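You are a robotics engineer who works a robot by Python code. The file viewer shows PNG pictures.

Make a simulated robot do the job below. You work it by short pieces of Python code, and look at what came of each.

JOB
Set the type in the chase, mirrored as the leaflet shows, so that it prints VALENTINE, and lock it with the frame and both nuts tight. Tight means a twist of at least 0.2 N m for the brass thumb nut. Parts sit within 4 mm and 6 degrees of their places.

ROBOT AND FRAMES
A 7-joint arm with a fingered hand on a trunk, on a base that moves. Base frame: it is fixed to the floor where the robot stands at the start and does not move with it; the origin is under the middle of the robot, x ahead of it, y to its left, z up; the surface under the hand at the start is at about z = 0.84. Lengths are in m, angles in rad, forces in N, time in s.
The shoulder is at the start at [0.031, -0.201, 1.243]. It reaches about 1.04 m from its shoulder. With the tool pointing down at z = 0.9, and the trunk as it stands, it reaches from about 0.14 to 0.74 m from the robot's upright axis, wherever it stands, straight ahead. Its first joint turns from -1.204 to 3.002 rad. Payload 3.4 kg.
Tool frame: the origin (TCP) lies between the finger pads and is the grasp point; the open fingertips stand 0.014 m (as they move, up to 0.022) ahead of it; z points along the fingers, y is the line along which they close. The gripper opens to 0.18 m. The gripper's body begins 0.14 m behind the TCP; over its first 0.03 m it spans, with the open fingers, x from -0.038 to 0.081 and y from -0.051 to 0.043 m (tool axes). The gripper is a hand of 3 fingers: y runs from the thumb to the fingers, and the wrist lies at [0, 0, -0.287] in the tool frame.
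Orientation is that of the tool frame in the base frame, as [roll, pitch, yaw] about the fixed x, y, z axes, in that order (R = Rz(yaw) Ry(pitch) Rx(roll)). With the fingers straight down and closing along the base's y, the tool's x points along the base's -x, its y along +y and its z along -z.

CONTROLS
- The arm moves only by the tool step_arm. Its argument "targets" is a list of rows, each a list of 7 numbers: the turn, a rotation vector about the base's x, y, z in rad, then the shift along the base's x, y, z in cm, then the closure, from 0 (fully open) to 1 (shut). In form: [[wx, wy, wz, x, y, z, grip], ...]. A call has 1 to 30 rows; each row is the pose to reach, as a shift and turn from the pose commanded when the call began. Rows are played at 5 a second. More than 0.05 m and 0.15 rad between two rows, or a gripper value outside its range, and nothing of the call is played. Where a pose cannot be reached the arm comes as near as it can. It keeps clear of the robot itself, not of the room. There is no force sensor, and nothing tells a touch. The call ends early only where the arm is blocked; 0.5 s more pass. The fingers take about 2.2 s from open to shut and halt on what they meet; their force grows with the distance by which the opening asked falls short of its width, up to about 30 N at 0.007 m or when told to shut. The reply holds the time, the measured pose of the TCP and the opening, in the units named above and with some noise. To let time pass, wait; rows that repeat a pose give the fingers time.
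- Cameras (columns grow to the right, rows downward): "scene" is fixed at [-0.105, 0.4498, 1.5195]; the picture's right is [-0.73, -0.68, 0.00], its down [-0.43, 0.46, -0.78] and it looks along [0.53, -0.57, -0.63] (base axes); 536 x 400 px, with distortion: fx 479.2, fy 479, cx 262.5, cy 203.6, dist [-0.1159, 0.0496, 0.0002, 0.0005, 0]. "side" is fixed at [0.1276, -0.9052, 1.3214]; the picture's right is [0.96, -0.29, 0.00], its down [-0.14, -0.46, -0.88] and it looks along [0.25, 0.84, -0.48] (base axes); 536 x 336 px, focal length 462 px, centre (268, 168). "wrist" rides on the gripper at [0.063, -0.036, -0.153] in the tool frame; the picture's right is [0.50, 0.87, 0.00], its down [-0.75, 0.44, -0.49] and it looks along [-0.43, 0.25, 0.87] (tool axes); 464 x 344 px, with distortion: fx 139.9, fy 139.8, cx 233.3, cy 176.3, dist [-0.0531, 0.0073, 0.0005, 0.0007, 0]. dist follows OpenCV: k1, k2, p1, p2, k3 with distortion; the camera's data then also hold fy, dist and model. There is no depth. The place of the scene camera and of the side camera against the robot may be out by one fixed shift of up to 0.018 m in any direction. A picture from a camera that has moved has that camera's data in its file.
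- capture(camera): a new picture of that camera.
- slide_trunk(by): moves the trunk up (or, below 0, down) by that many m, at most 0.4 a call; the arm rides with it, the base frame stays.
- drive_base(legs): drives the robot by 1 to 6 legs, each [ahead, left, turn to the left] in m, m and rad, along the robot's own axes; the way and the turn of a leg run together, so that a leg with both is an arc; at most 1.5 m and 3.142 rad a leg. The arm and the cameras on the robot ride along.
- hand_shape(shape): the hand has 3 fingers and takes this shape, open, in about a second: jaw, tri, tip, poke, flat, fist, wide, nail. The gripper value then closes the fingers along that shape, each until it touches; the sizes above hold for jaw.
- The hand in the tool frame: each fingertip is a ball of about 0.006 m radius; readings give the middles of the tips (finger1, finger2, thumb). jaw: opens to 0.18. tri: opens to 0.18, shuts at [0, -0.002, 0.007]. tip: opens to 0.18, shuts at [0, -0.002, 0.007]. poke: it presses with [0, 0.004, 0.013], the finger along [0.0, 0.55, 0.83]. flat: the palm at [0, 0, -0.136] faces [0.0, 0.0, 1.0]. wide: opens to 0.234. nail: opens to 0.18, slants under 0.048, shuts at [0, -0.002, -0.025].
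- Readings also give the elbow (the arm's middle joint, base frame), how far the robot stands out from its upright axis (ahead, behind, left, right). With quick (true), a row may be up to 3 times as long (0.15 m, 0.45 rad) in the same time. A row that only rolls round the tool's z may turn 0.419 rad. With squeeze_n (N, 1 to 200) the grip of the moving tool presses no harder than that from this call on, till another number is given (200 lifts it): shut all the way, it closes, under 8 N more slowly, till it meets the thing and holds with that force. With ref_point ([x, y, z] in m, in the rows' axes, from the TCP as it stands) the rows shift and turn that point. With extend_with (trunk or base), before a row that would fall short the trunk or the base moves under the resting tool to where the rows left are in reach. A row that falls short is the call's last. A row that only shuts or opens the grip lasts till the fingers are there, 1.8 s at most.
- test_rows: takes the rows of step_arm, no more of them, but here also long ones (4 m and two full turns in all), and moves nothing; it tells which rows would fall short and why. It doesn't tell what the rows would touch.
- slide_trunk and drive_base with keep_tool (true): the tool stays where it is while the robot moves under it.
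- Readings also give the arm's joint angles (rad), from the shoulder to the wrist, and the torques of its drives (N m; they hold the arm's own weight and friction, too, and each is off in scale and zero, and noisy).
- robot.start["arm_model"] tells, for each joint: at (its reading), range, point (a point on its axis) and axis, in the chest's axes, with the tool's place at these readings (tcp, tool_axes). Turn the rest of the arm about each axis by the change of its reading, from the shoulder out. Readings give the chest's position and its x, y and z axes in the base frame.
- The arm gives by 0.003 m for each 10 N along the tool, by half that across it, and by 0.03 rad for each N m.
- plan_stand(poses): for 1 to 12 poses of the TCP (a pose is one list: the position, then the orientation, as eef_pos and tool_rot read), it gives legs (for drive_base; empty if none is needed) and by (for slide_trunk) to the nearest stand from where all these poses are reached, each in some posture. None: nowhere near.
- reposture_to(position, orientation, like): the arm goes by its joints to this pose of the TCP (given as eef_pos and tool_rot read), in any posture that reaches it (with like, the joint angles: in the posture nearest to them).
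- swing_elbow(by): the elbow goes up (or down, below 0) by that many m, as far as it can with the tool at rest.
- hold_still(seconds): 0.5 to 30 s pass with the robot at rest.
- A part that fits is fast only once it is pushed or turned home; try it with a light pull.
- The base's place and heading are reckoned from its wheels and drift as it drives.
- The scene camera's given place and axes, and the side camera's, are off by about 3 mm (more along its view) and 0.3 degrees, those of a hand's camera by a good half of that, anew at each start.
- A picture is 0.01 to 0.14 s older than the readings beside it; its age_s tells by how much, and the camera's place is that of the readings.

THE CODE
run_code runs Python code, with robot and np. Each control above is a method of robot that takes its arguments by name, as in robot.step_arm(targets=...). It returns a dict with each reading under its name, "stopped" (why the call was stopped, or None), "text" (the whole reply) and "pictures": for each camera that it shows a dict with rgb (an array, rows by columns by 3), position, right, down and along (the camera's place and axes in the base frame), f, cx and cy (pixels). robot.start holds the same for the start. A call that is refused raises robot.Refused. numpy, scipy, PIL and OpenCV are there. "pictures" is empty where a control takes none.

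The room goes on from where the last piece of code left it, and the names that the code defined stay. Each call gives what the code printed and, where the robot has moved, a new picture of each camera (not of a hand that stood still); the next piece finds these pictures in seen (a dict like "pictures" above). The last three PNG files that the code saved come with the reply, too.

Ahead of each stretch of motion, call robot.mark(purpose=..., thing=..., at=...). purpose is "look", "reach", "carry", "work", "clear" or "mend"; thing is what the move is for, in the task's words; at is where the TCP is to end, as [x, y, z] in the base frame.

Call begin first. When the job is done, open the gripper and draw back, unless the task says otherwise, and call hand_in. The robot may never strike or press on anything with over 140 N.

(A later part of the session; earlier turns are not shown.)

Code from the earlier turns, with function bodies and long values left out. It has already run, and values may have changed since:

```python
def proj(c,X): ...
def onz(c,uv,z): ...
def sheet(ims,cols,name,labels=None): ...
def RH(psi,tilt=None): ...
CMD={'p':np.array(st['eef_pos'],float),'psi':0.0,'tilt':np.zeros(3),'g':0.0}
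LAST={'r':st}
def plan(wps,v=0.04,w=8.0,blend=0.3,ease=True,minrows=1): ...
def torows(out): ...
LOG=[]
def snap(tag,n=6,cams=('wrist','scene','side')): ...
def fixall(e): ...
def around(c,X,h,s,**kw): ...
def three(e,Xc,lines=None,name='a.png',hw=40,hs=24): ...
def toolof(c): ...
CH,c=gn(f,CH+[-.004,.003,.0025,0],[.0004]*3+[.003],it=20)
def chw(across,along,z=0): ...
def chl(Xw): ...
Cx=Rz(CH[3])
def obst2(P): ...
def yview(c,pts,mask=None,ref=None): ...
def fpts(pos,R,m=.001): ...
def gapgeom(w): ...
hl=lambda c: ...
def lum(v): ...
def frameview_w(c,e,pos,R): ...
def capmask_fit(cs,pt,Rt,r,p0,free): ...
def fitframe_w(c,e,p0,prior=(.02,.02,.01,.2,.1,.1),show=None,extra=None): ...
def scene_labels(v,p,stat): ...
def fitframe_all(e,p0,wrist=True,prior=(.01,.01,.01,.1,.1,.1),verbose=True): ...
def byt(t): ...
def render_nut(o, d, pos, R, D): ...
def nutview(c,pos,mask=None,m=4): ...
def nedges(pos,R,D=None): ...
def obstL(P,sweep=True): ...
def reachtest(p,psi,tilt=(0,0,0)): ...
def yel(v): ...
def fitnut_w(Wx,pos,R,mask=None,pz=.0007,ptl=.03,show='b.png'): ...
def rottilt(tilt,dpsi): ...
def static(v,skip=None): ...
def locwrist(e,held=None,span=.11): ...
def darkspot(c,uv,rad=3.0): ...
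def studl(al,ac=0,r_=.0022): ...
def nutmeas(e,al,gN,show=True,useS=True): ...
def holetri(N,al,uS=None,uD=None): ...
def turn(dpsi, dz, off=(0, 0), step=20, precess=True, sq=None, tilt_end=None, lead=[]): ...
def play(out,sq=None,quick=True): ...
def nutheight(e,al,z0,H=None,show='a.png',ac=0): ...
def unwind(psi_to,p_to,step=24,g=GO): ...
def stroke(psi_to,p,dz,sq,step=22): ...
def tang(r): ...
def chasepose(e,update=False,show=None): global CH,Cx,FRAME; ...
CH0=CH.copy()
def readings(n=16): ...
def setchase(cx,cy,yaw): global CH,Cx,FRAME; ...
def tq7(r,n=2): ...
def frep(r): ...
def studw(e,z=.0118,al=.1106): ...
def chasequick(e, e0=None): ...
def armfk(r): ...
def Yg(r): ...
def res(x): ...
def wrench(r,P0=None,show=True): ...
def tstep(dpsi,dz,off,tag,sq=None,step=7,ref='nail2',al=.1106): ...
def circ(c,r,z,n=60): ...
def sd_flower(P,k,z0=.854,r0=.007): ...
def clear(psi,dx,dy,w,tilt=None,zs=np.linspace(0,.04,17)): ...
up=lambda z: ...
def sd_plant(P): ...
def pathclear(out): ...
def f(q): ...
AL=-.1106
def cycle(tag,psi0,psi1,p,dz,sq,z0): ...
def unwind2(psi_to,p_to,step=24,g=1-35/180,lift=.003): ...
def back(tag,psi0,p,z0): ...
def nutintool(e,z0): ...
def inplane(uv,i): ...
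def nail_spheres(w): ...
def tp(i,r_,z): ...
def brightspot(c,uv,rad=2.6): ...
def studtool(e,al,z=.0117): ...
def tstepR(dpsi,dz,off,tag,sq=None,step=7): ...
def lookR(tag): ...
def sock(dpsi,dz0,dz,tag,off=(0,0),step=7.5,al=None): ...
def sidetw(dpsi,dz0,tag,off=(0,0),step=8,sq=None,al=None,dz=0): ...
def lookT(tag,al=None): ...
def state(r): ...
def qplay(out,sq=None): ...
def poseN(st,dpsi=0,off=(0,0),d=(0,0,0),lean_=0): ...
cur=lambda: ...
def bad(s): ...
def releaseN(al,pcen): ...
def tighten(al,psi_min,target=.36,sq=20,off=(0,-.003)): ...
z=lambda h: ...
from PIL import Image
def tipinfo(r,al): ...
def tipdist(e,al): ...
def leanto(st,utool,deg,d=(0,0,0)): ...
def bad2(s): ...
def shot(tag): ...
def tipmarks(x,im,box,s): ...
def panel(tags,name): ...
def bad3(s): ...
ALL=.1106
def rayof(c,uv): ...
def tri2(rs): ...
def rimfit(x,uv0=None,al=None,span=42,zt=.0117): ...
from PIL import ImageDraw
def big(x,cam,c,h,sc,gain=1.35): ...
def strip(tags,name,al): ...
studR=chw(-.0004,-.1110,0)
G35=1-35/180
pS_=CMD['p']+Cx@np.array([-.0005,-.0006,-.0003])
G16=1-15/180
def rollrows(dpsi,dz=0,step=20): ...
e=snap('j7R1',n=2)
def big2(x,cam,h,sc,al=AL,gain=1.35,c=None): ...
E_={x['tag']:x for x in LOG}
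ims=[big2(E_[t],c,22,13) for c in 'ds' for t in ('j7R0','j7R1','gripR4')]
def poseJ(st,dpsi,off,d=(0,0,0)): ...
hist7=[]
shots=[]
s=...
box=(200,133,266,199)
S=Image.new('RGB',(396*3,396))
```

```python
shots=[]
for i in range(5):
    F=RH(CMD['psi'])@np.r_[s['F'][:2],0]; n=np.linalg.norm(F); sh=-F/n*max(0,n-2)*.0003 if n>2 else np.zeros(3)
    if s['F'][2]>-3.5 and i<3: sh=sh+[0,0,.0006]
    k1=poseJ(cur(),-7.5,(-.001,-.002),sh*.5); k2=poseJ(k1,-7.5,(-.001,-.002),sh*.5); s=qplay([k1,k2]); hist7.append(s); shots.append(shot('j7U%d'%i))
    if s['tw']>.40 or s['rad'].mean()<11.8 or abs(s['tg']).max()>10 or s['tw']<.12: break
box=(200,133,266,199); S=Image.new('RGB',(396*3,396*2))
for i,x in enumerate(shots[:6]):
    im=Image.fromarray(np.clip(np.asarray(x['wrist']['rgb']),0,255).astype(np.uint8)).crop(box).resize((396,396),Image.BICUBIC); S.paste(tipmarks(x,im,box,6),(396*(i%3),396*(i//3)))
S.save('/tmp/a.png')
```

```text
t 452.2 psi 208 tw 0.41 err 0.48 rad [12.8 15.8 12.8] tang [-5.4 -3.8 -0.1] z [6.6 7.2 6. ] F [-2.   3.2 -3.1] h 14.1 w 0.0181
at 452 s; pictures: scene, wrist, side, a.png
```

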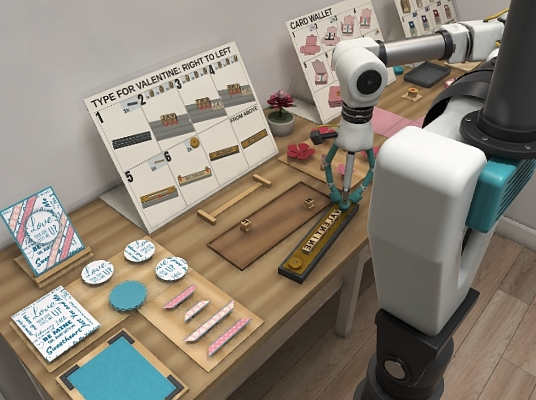

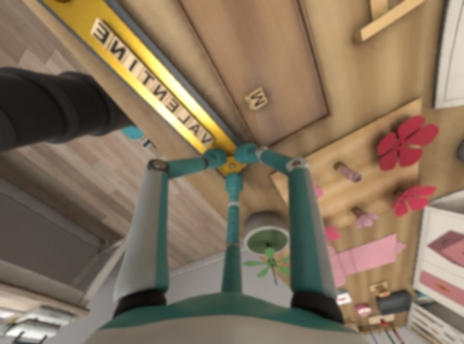

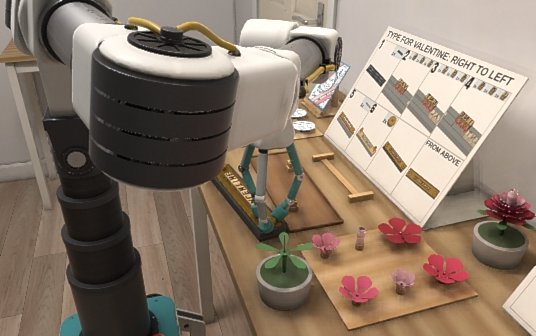

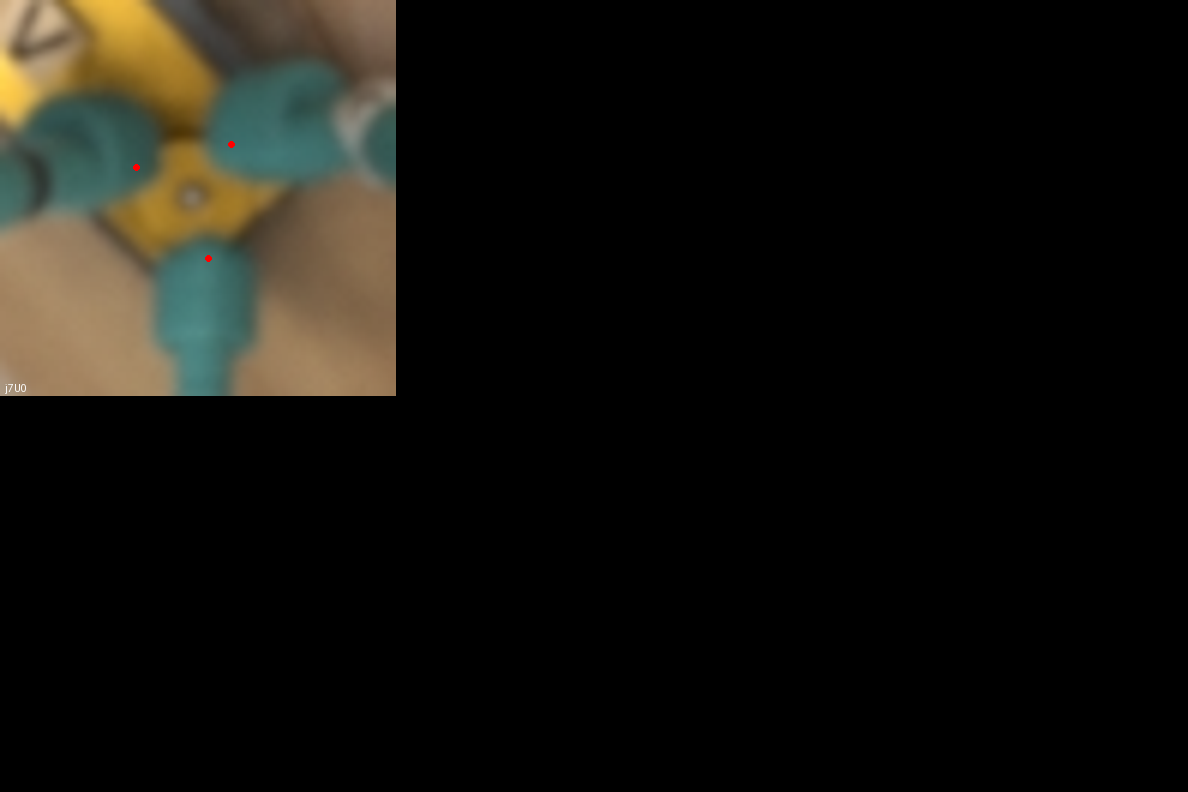

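```python
p=CMD['p'].copy(); pc=np.r_[studR[:2]+[.0003,-.0015],p[2]]
robot.mark(purpose='clear',thing='brass thumb nut',at=[float(x) for x in pc+[0,0,.03]])
s=qplay([np.r_[p,CMD['psi']+2,0,0,0,G35],np.r_[(p+pc)/2,CMD['psi']+5,0,0,0,G35],np.r_[pc+[0,0,.001],CMD['psi']+6,0,0,0,G35]],sq=30)
e=snap('j7rel',n=3); print(tipinfo(e['r'],AL)); three(e,chw(0,AL,.010),hw=40,hs=20)
```

```text
t 453.3 psi 214 tw 0.06 err 0.09 rad [22.6 23.8 23.2] tang [-1.6 -1.8 -0.2] z [6.8 7.3 6.9] F [-0.2 -0.2  0.3] h 15.0 w 0.0347
t 453.3 w 0.0347 rad [22.6 23.8 23.2] z [6.8 7.3 6.9] tipH [15.2 14.6 15. ] rr [20.4 25.4 23.9] F [-0.2 -0.2  0.3] tw 0.06
at 453 s; pictures: scene, wrist, side, a.png
```

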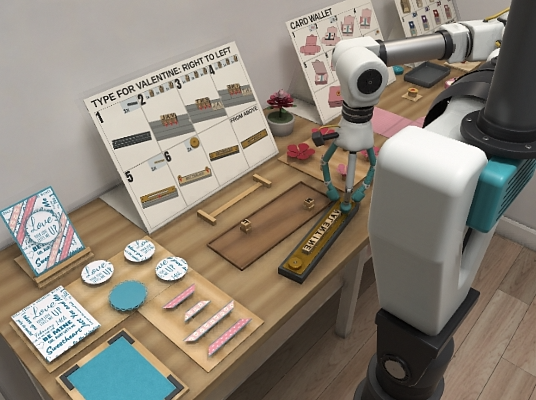

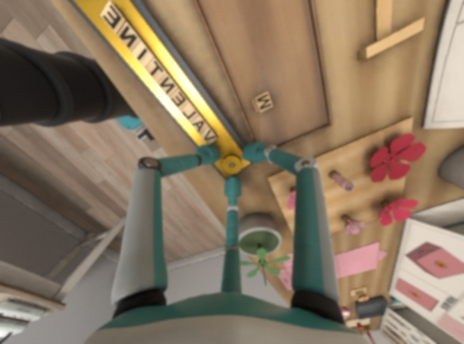

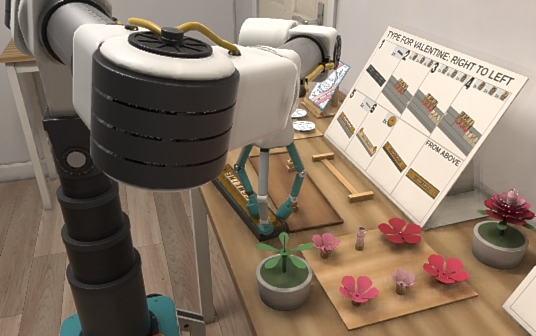

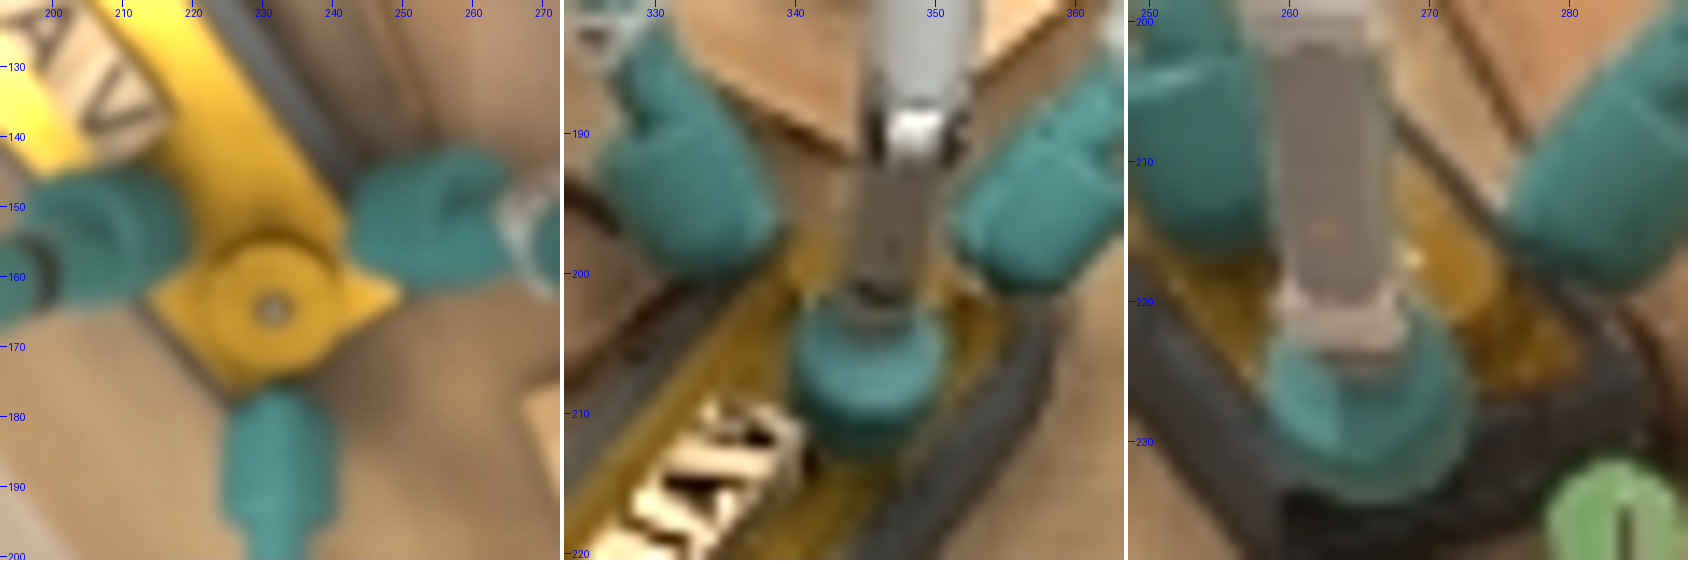

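```python
p=CMD['p'].copy(); pEnd=np.array([.275,-.235,1.03])
out=plan([dict(p=p+[0,0,.05],v=.02),dict(p=pEnd,g=0.,v=.03)])
print(pathclear(out)); t=robot.test_rows(targets=torows(out))['text']; print(t)
if 'every row is in reach' in t and pathclear(out).min()>20:
    robot.mark(purpose='clear',thing='chase',at=[float(x) for x in pEnd])
    r=play(out,quick=False)
    e=snap('final',n=8); W_,S_,D_=fixall(e)
    sheet([around(S_,chw(0,0,.01),60,7,gain=1.2),around(D_,chw(0,-.02,.01),60,7,gain=1.2)],2,'a.png')
    Image.fromarray(np.clip(np.asarray(e['wrist']['rgb']),0,255).astype(np.uint8)).resize((1392,1032),Image.LANCZOS).save('/tmp/b.png')
```

```text
[[ 43.  47.  51.  56.  56.  59.  65.  71.  78.  87.  96. 105. 109.]
 [ 68.  71.  77.  85.  94. 104. 115. 126. 137. 149. 161. 171. 175.]]
every row is in reach
fingertips at the last pose, as now bent (base frame): [[0.296, -0.23, 1.025], [0.264, -0.255, 1.025], [0.261, -0.214, 1.025]]
t 456.5 stopped None pos [0.2749, -0.2341, 1.0306] err mm [-0.1  0.9  0.6] rot err deg [-0.03 -0.02 -0.02] w 0.1396 q [1.625, 1.285, -1.283, 2.435, -1.34, 1.766, -0.991]
at 457 s; pictures: scene, wrist, side, a.png, b.png
```

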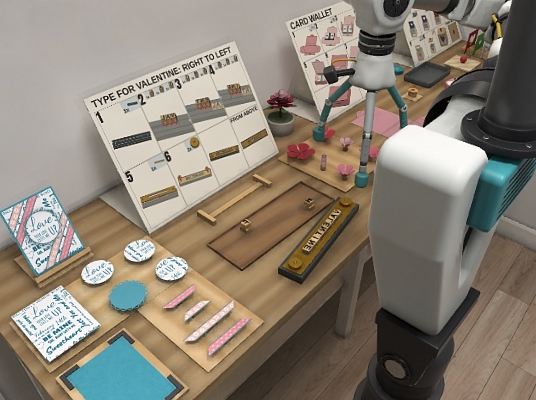

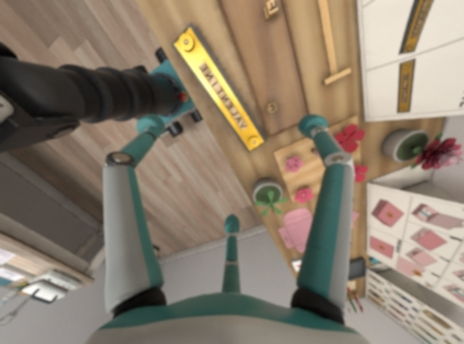

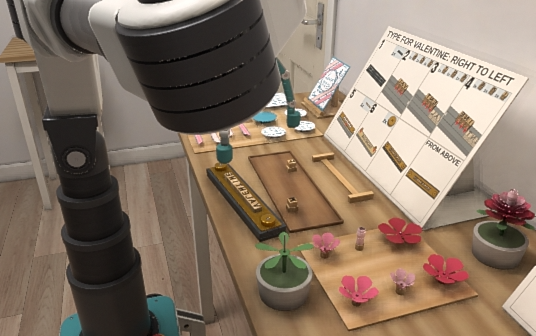

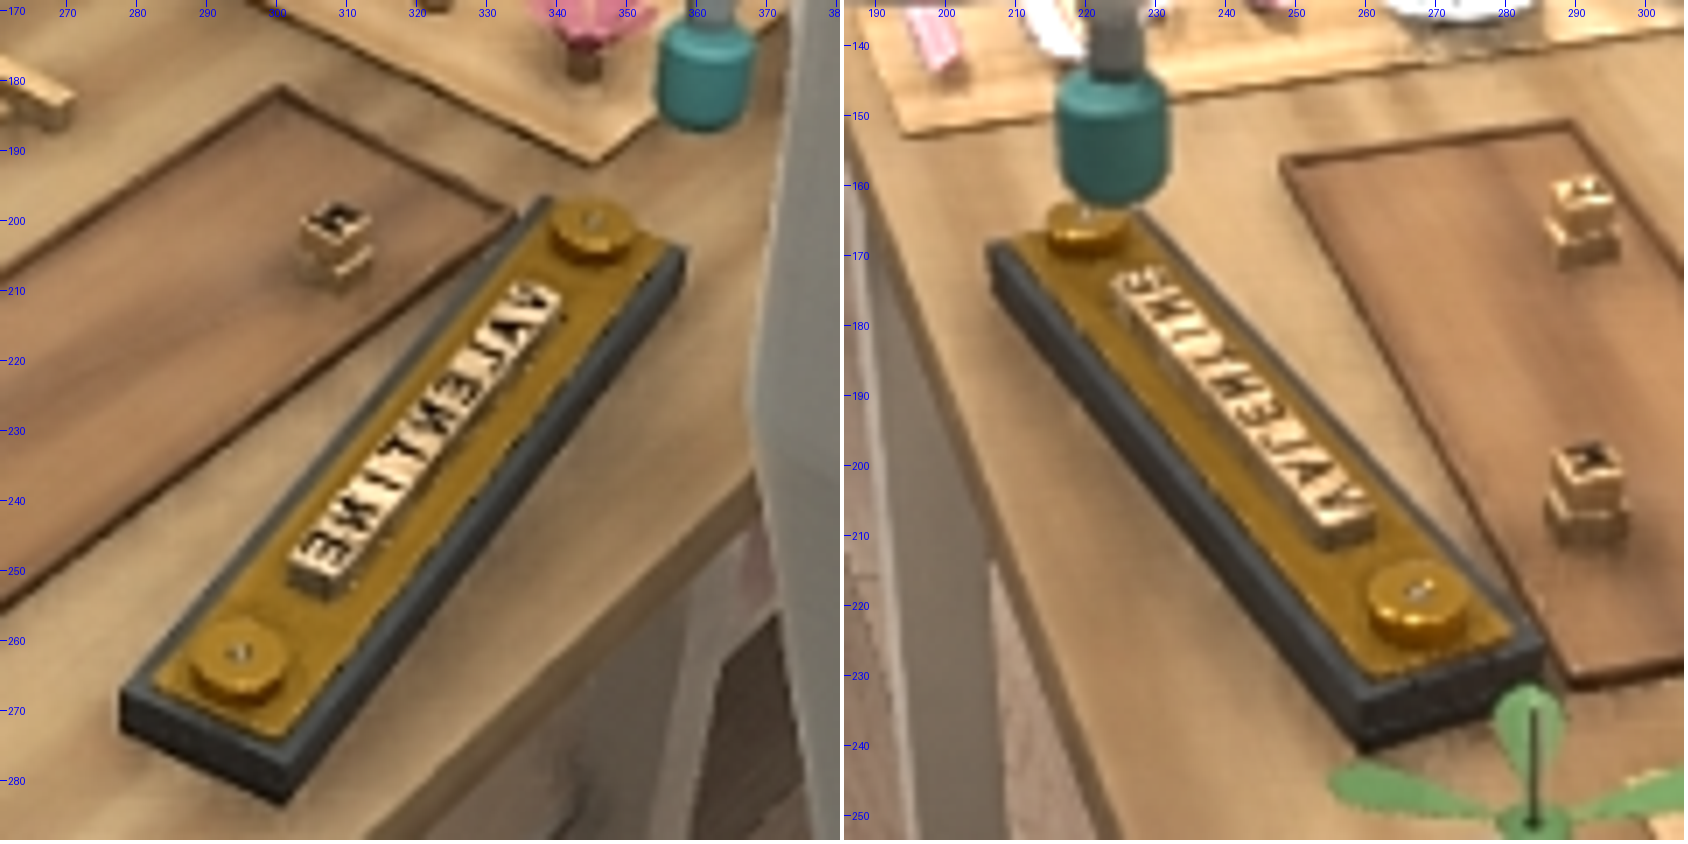

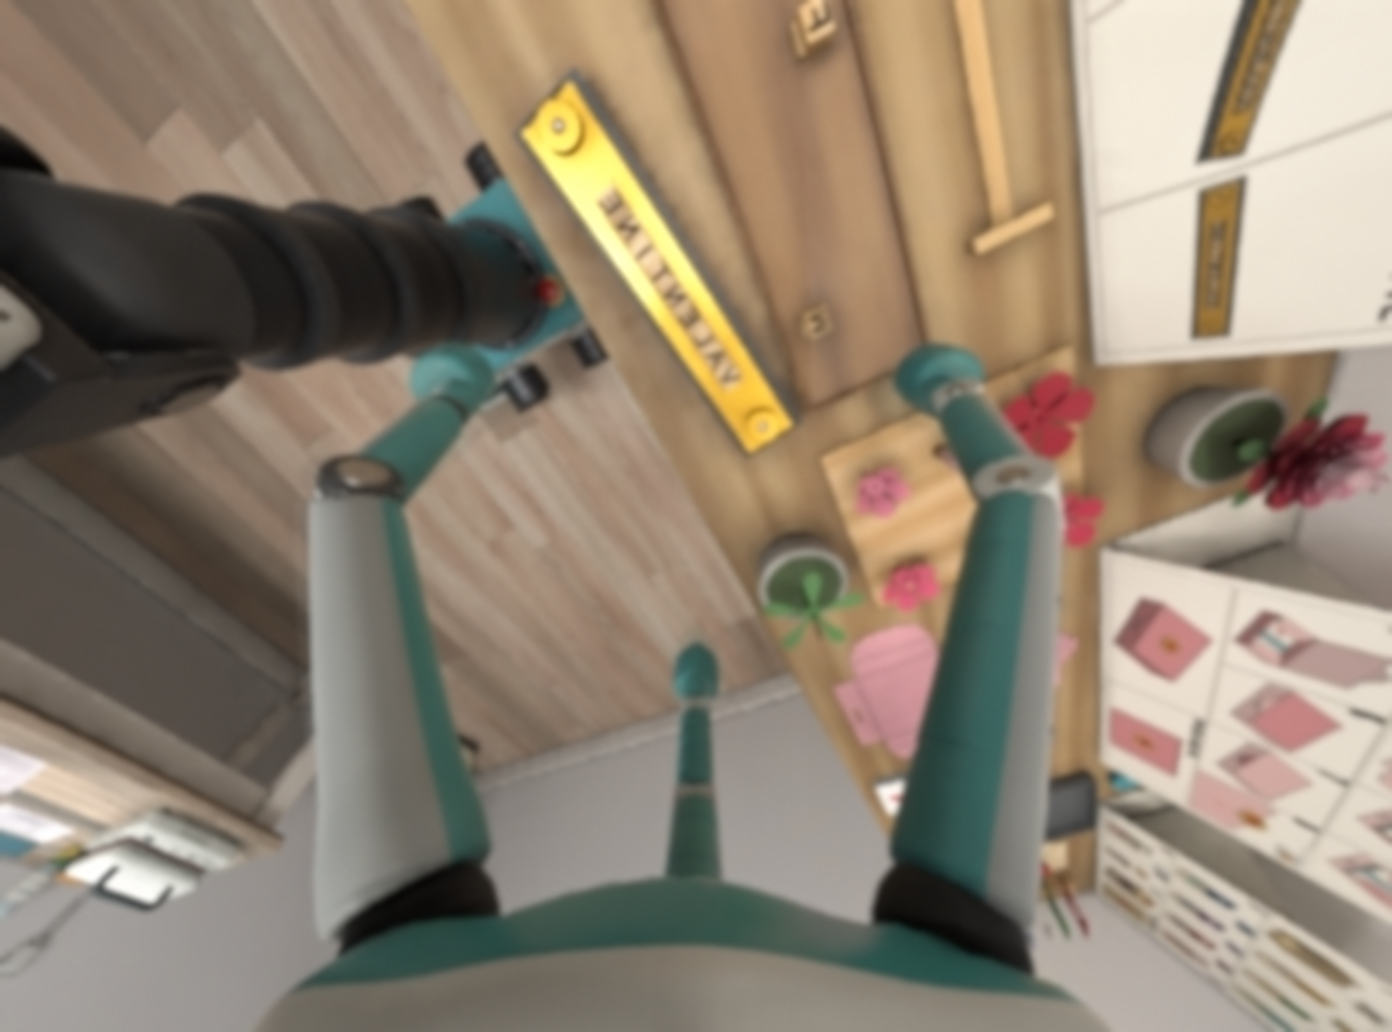

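```python
e=snap('final2',n=4); chasepose(e,update=True); print('chase from start mm',np.linalg.norm(CH[:2]-CH0[:2])*1e3,'deg',np.degrees(CH[3]-CH0[3]))
for al in (ALL,AL):
    try: print(al,nutheight(e,al,.0075,show=None))
    except Exception as ex: print(ex)
st=robot.start['pictures']; rows_=[]
for c in ('scene','side'):
    a=np.asarray(st[c]['rgb'],np.float32); b=np.asarray(e[c]['rgb'],np.float32); d=np.clip(np.abs(a-b*a.mean()/b.mean()).mean(2)*4,0,255)
    rows_.append(np.concatenate([a,b,np.repeat(d[...,None],3,2)],1))
Image.fromarray(np.clip(np.concatenate(rows_,0),0,255).astype(np.uint8)).save('/tmp/a.png')
Image.fromarray(np.clip(np.asarray(e['scene']['rgb']),0,255).astype(np.uint8)).crop((225,105,285,170)).resize((720,780),Image.LANCZOS).save('/tmp/b.png')
print(robot.capture(camera='wrist').get('width'))
```

```text
chase: left stud [0.7 2.8] right stud [-1.1  2.8] yaw -0.48 33.4
chase from start mm 25.994050196931248 deg 1.8231681096782437
0.1106 (array([11.42, -0.84, -2.6 ]), np.float64(1.767))
-0.1106 (array([8.01, 0.63, 0.53]), np.float64(2.064))
None
at 457 s; pictures: a.png, b.png
```

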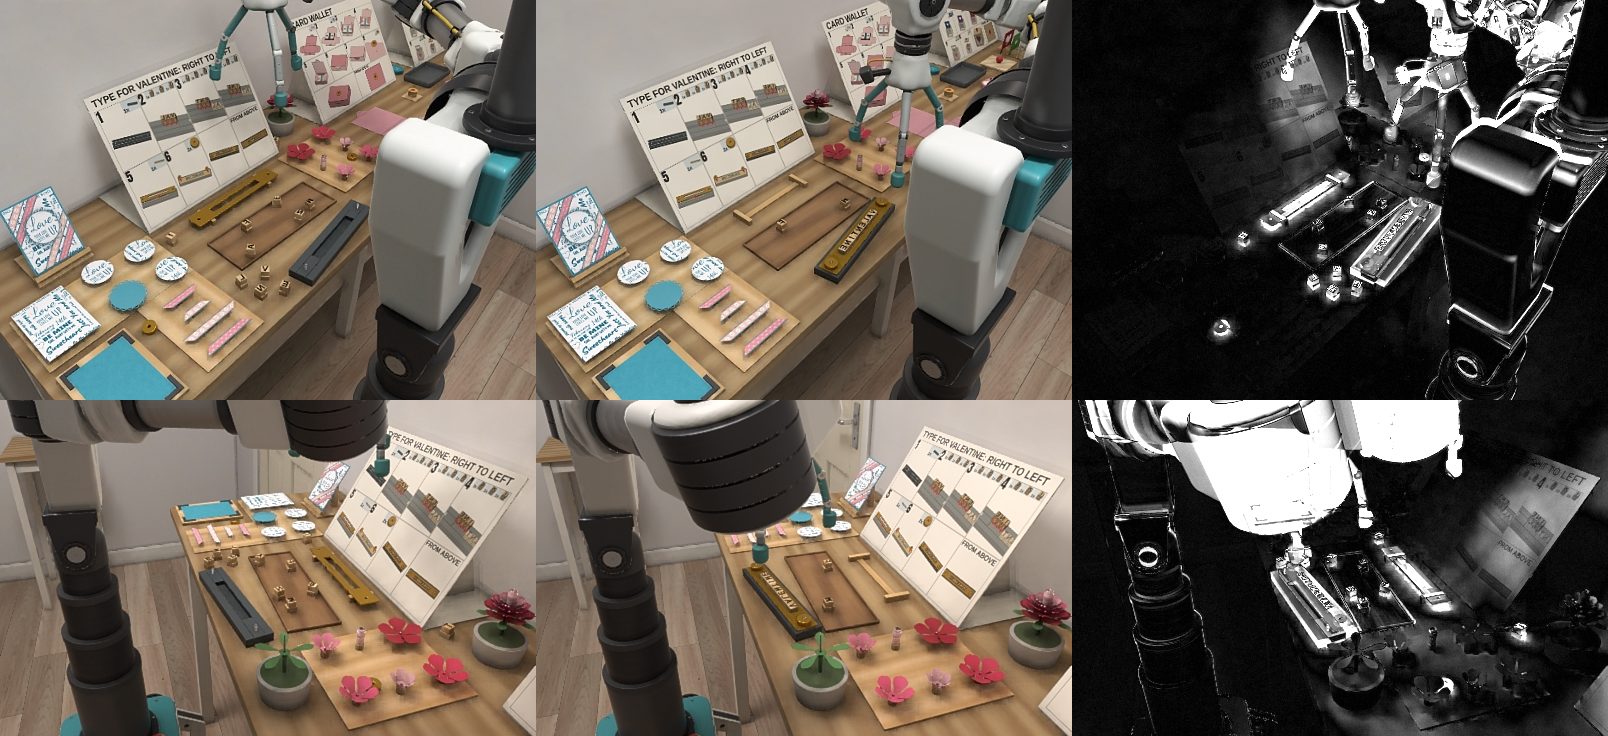

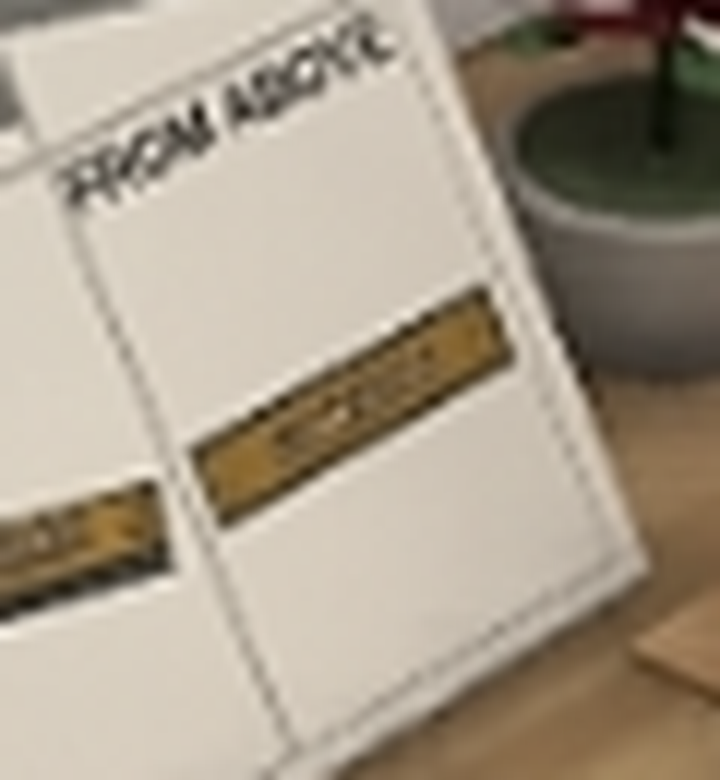

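```python
W_,S_,D_=fixall(e)
cs=[(chl(onz(W_,brightspot(W_,proj(W_,chw(0,al,.0117))),CH[2]+.0117))*1e3).round(1) for al in (ALL,AL)]; print('studs by wrist',cs)
for al,nm in ((ALL,'a.png'),(AL,'b.png')):
    print(al,[nutheight(e,al,z0,show=None) for z0 in (.0075,.0117)])
ims=[big2(e,c,14,18,c=chw(0,al,.0117),gain=1.25) if False else None for c in 'sd' for al in (ALL,AL)] if False else []
for cam in 'sd':
    for al in (ALL,AL): ims.append(big2(e,cam,16,14,gain=1.25,c=chw(0,al,.0117)))
S=Image.new('RGB',(ims[0].size[0]*2,ims[0].size[1]*2))
for i,im in enumerate(ims): S.paste(im,(ims[0].size[0]*(i%2),ims[0].size[1]*(i//2)))
S.save('/tmp/a.png')
```

```text
studs by wrist [array([ -0.3, 108.1,  11.7]), array([   0. , -115.4,   11.7])]
0.1106 [(array([11.42, -0.84, -2.6 ]), np.float64(1.767)), (array([11.44, -0.86, -2.65]), np.float64(1.55))]
-0.1106 [(array([8.01, 0.63, 0.53]), np.float64(2.064)), (array([11.17, -0.83, -3.39]), np.float64(1.39))]
at 457 s; pictures: a.png
```

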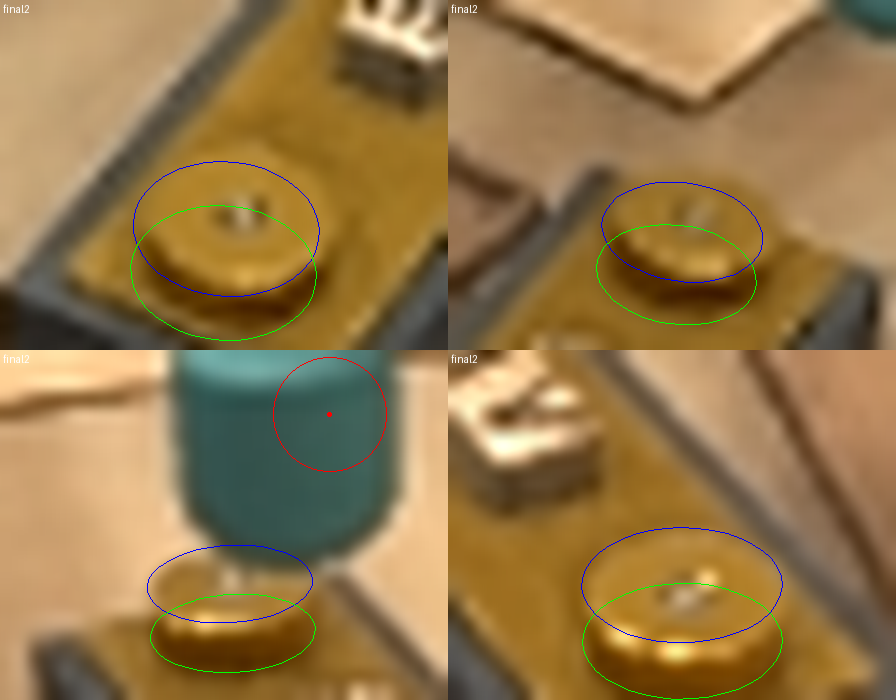

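Request:
hand_in()

```text
Handed in.
```

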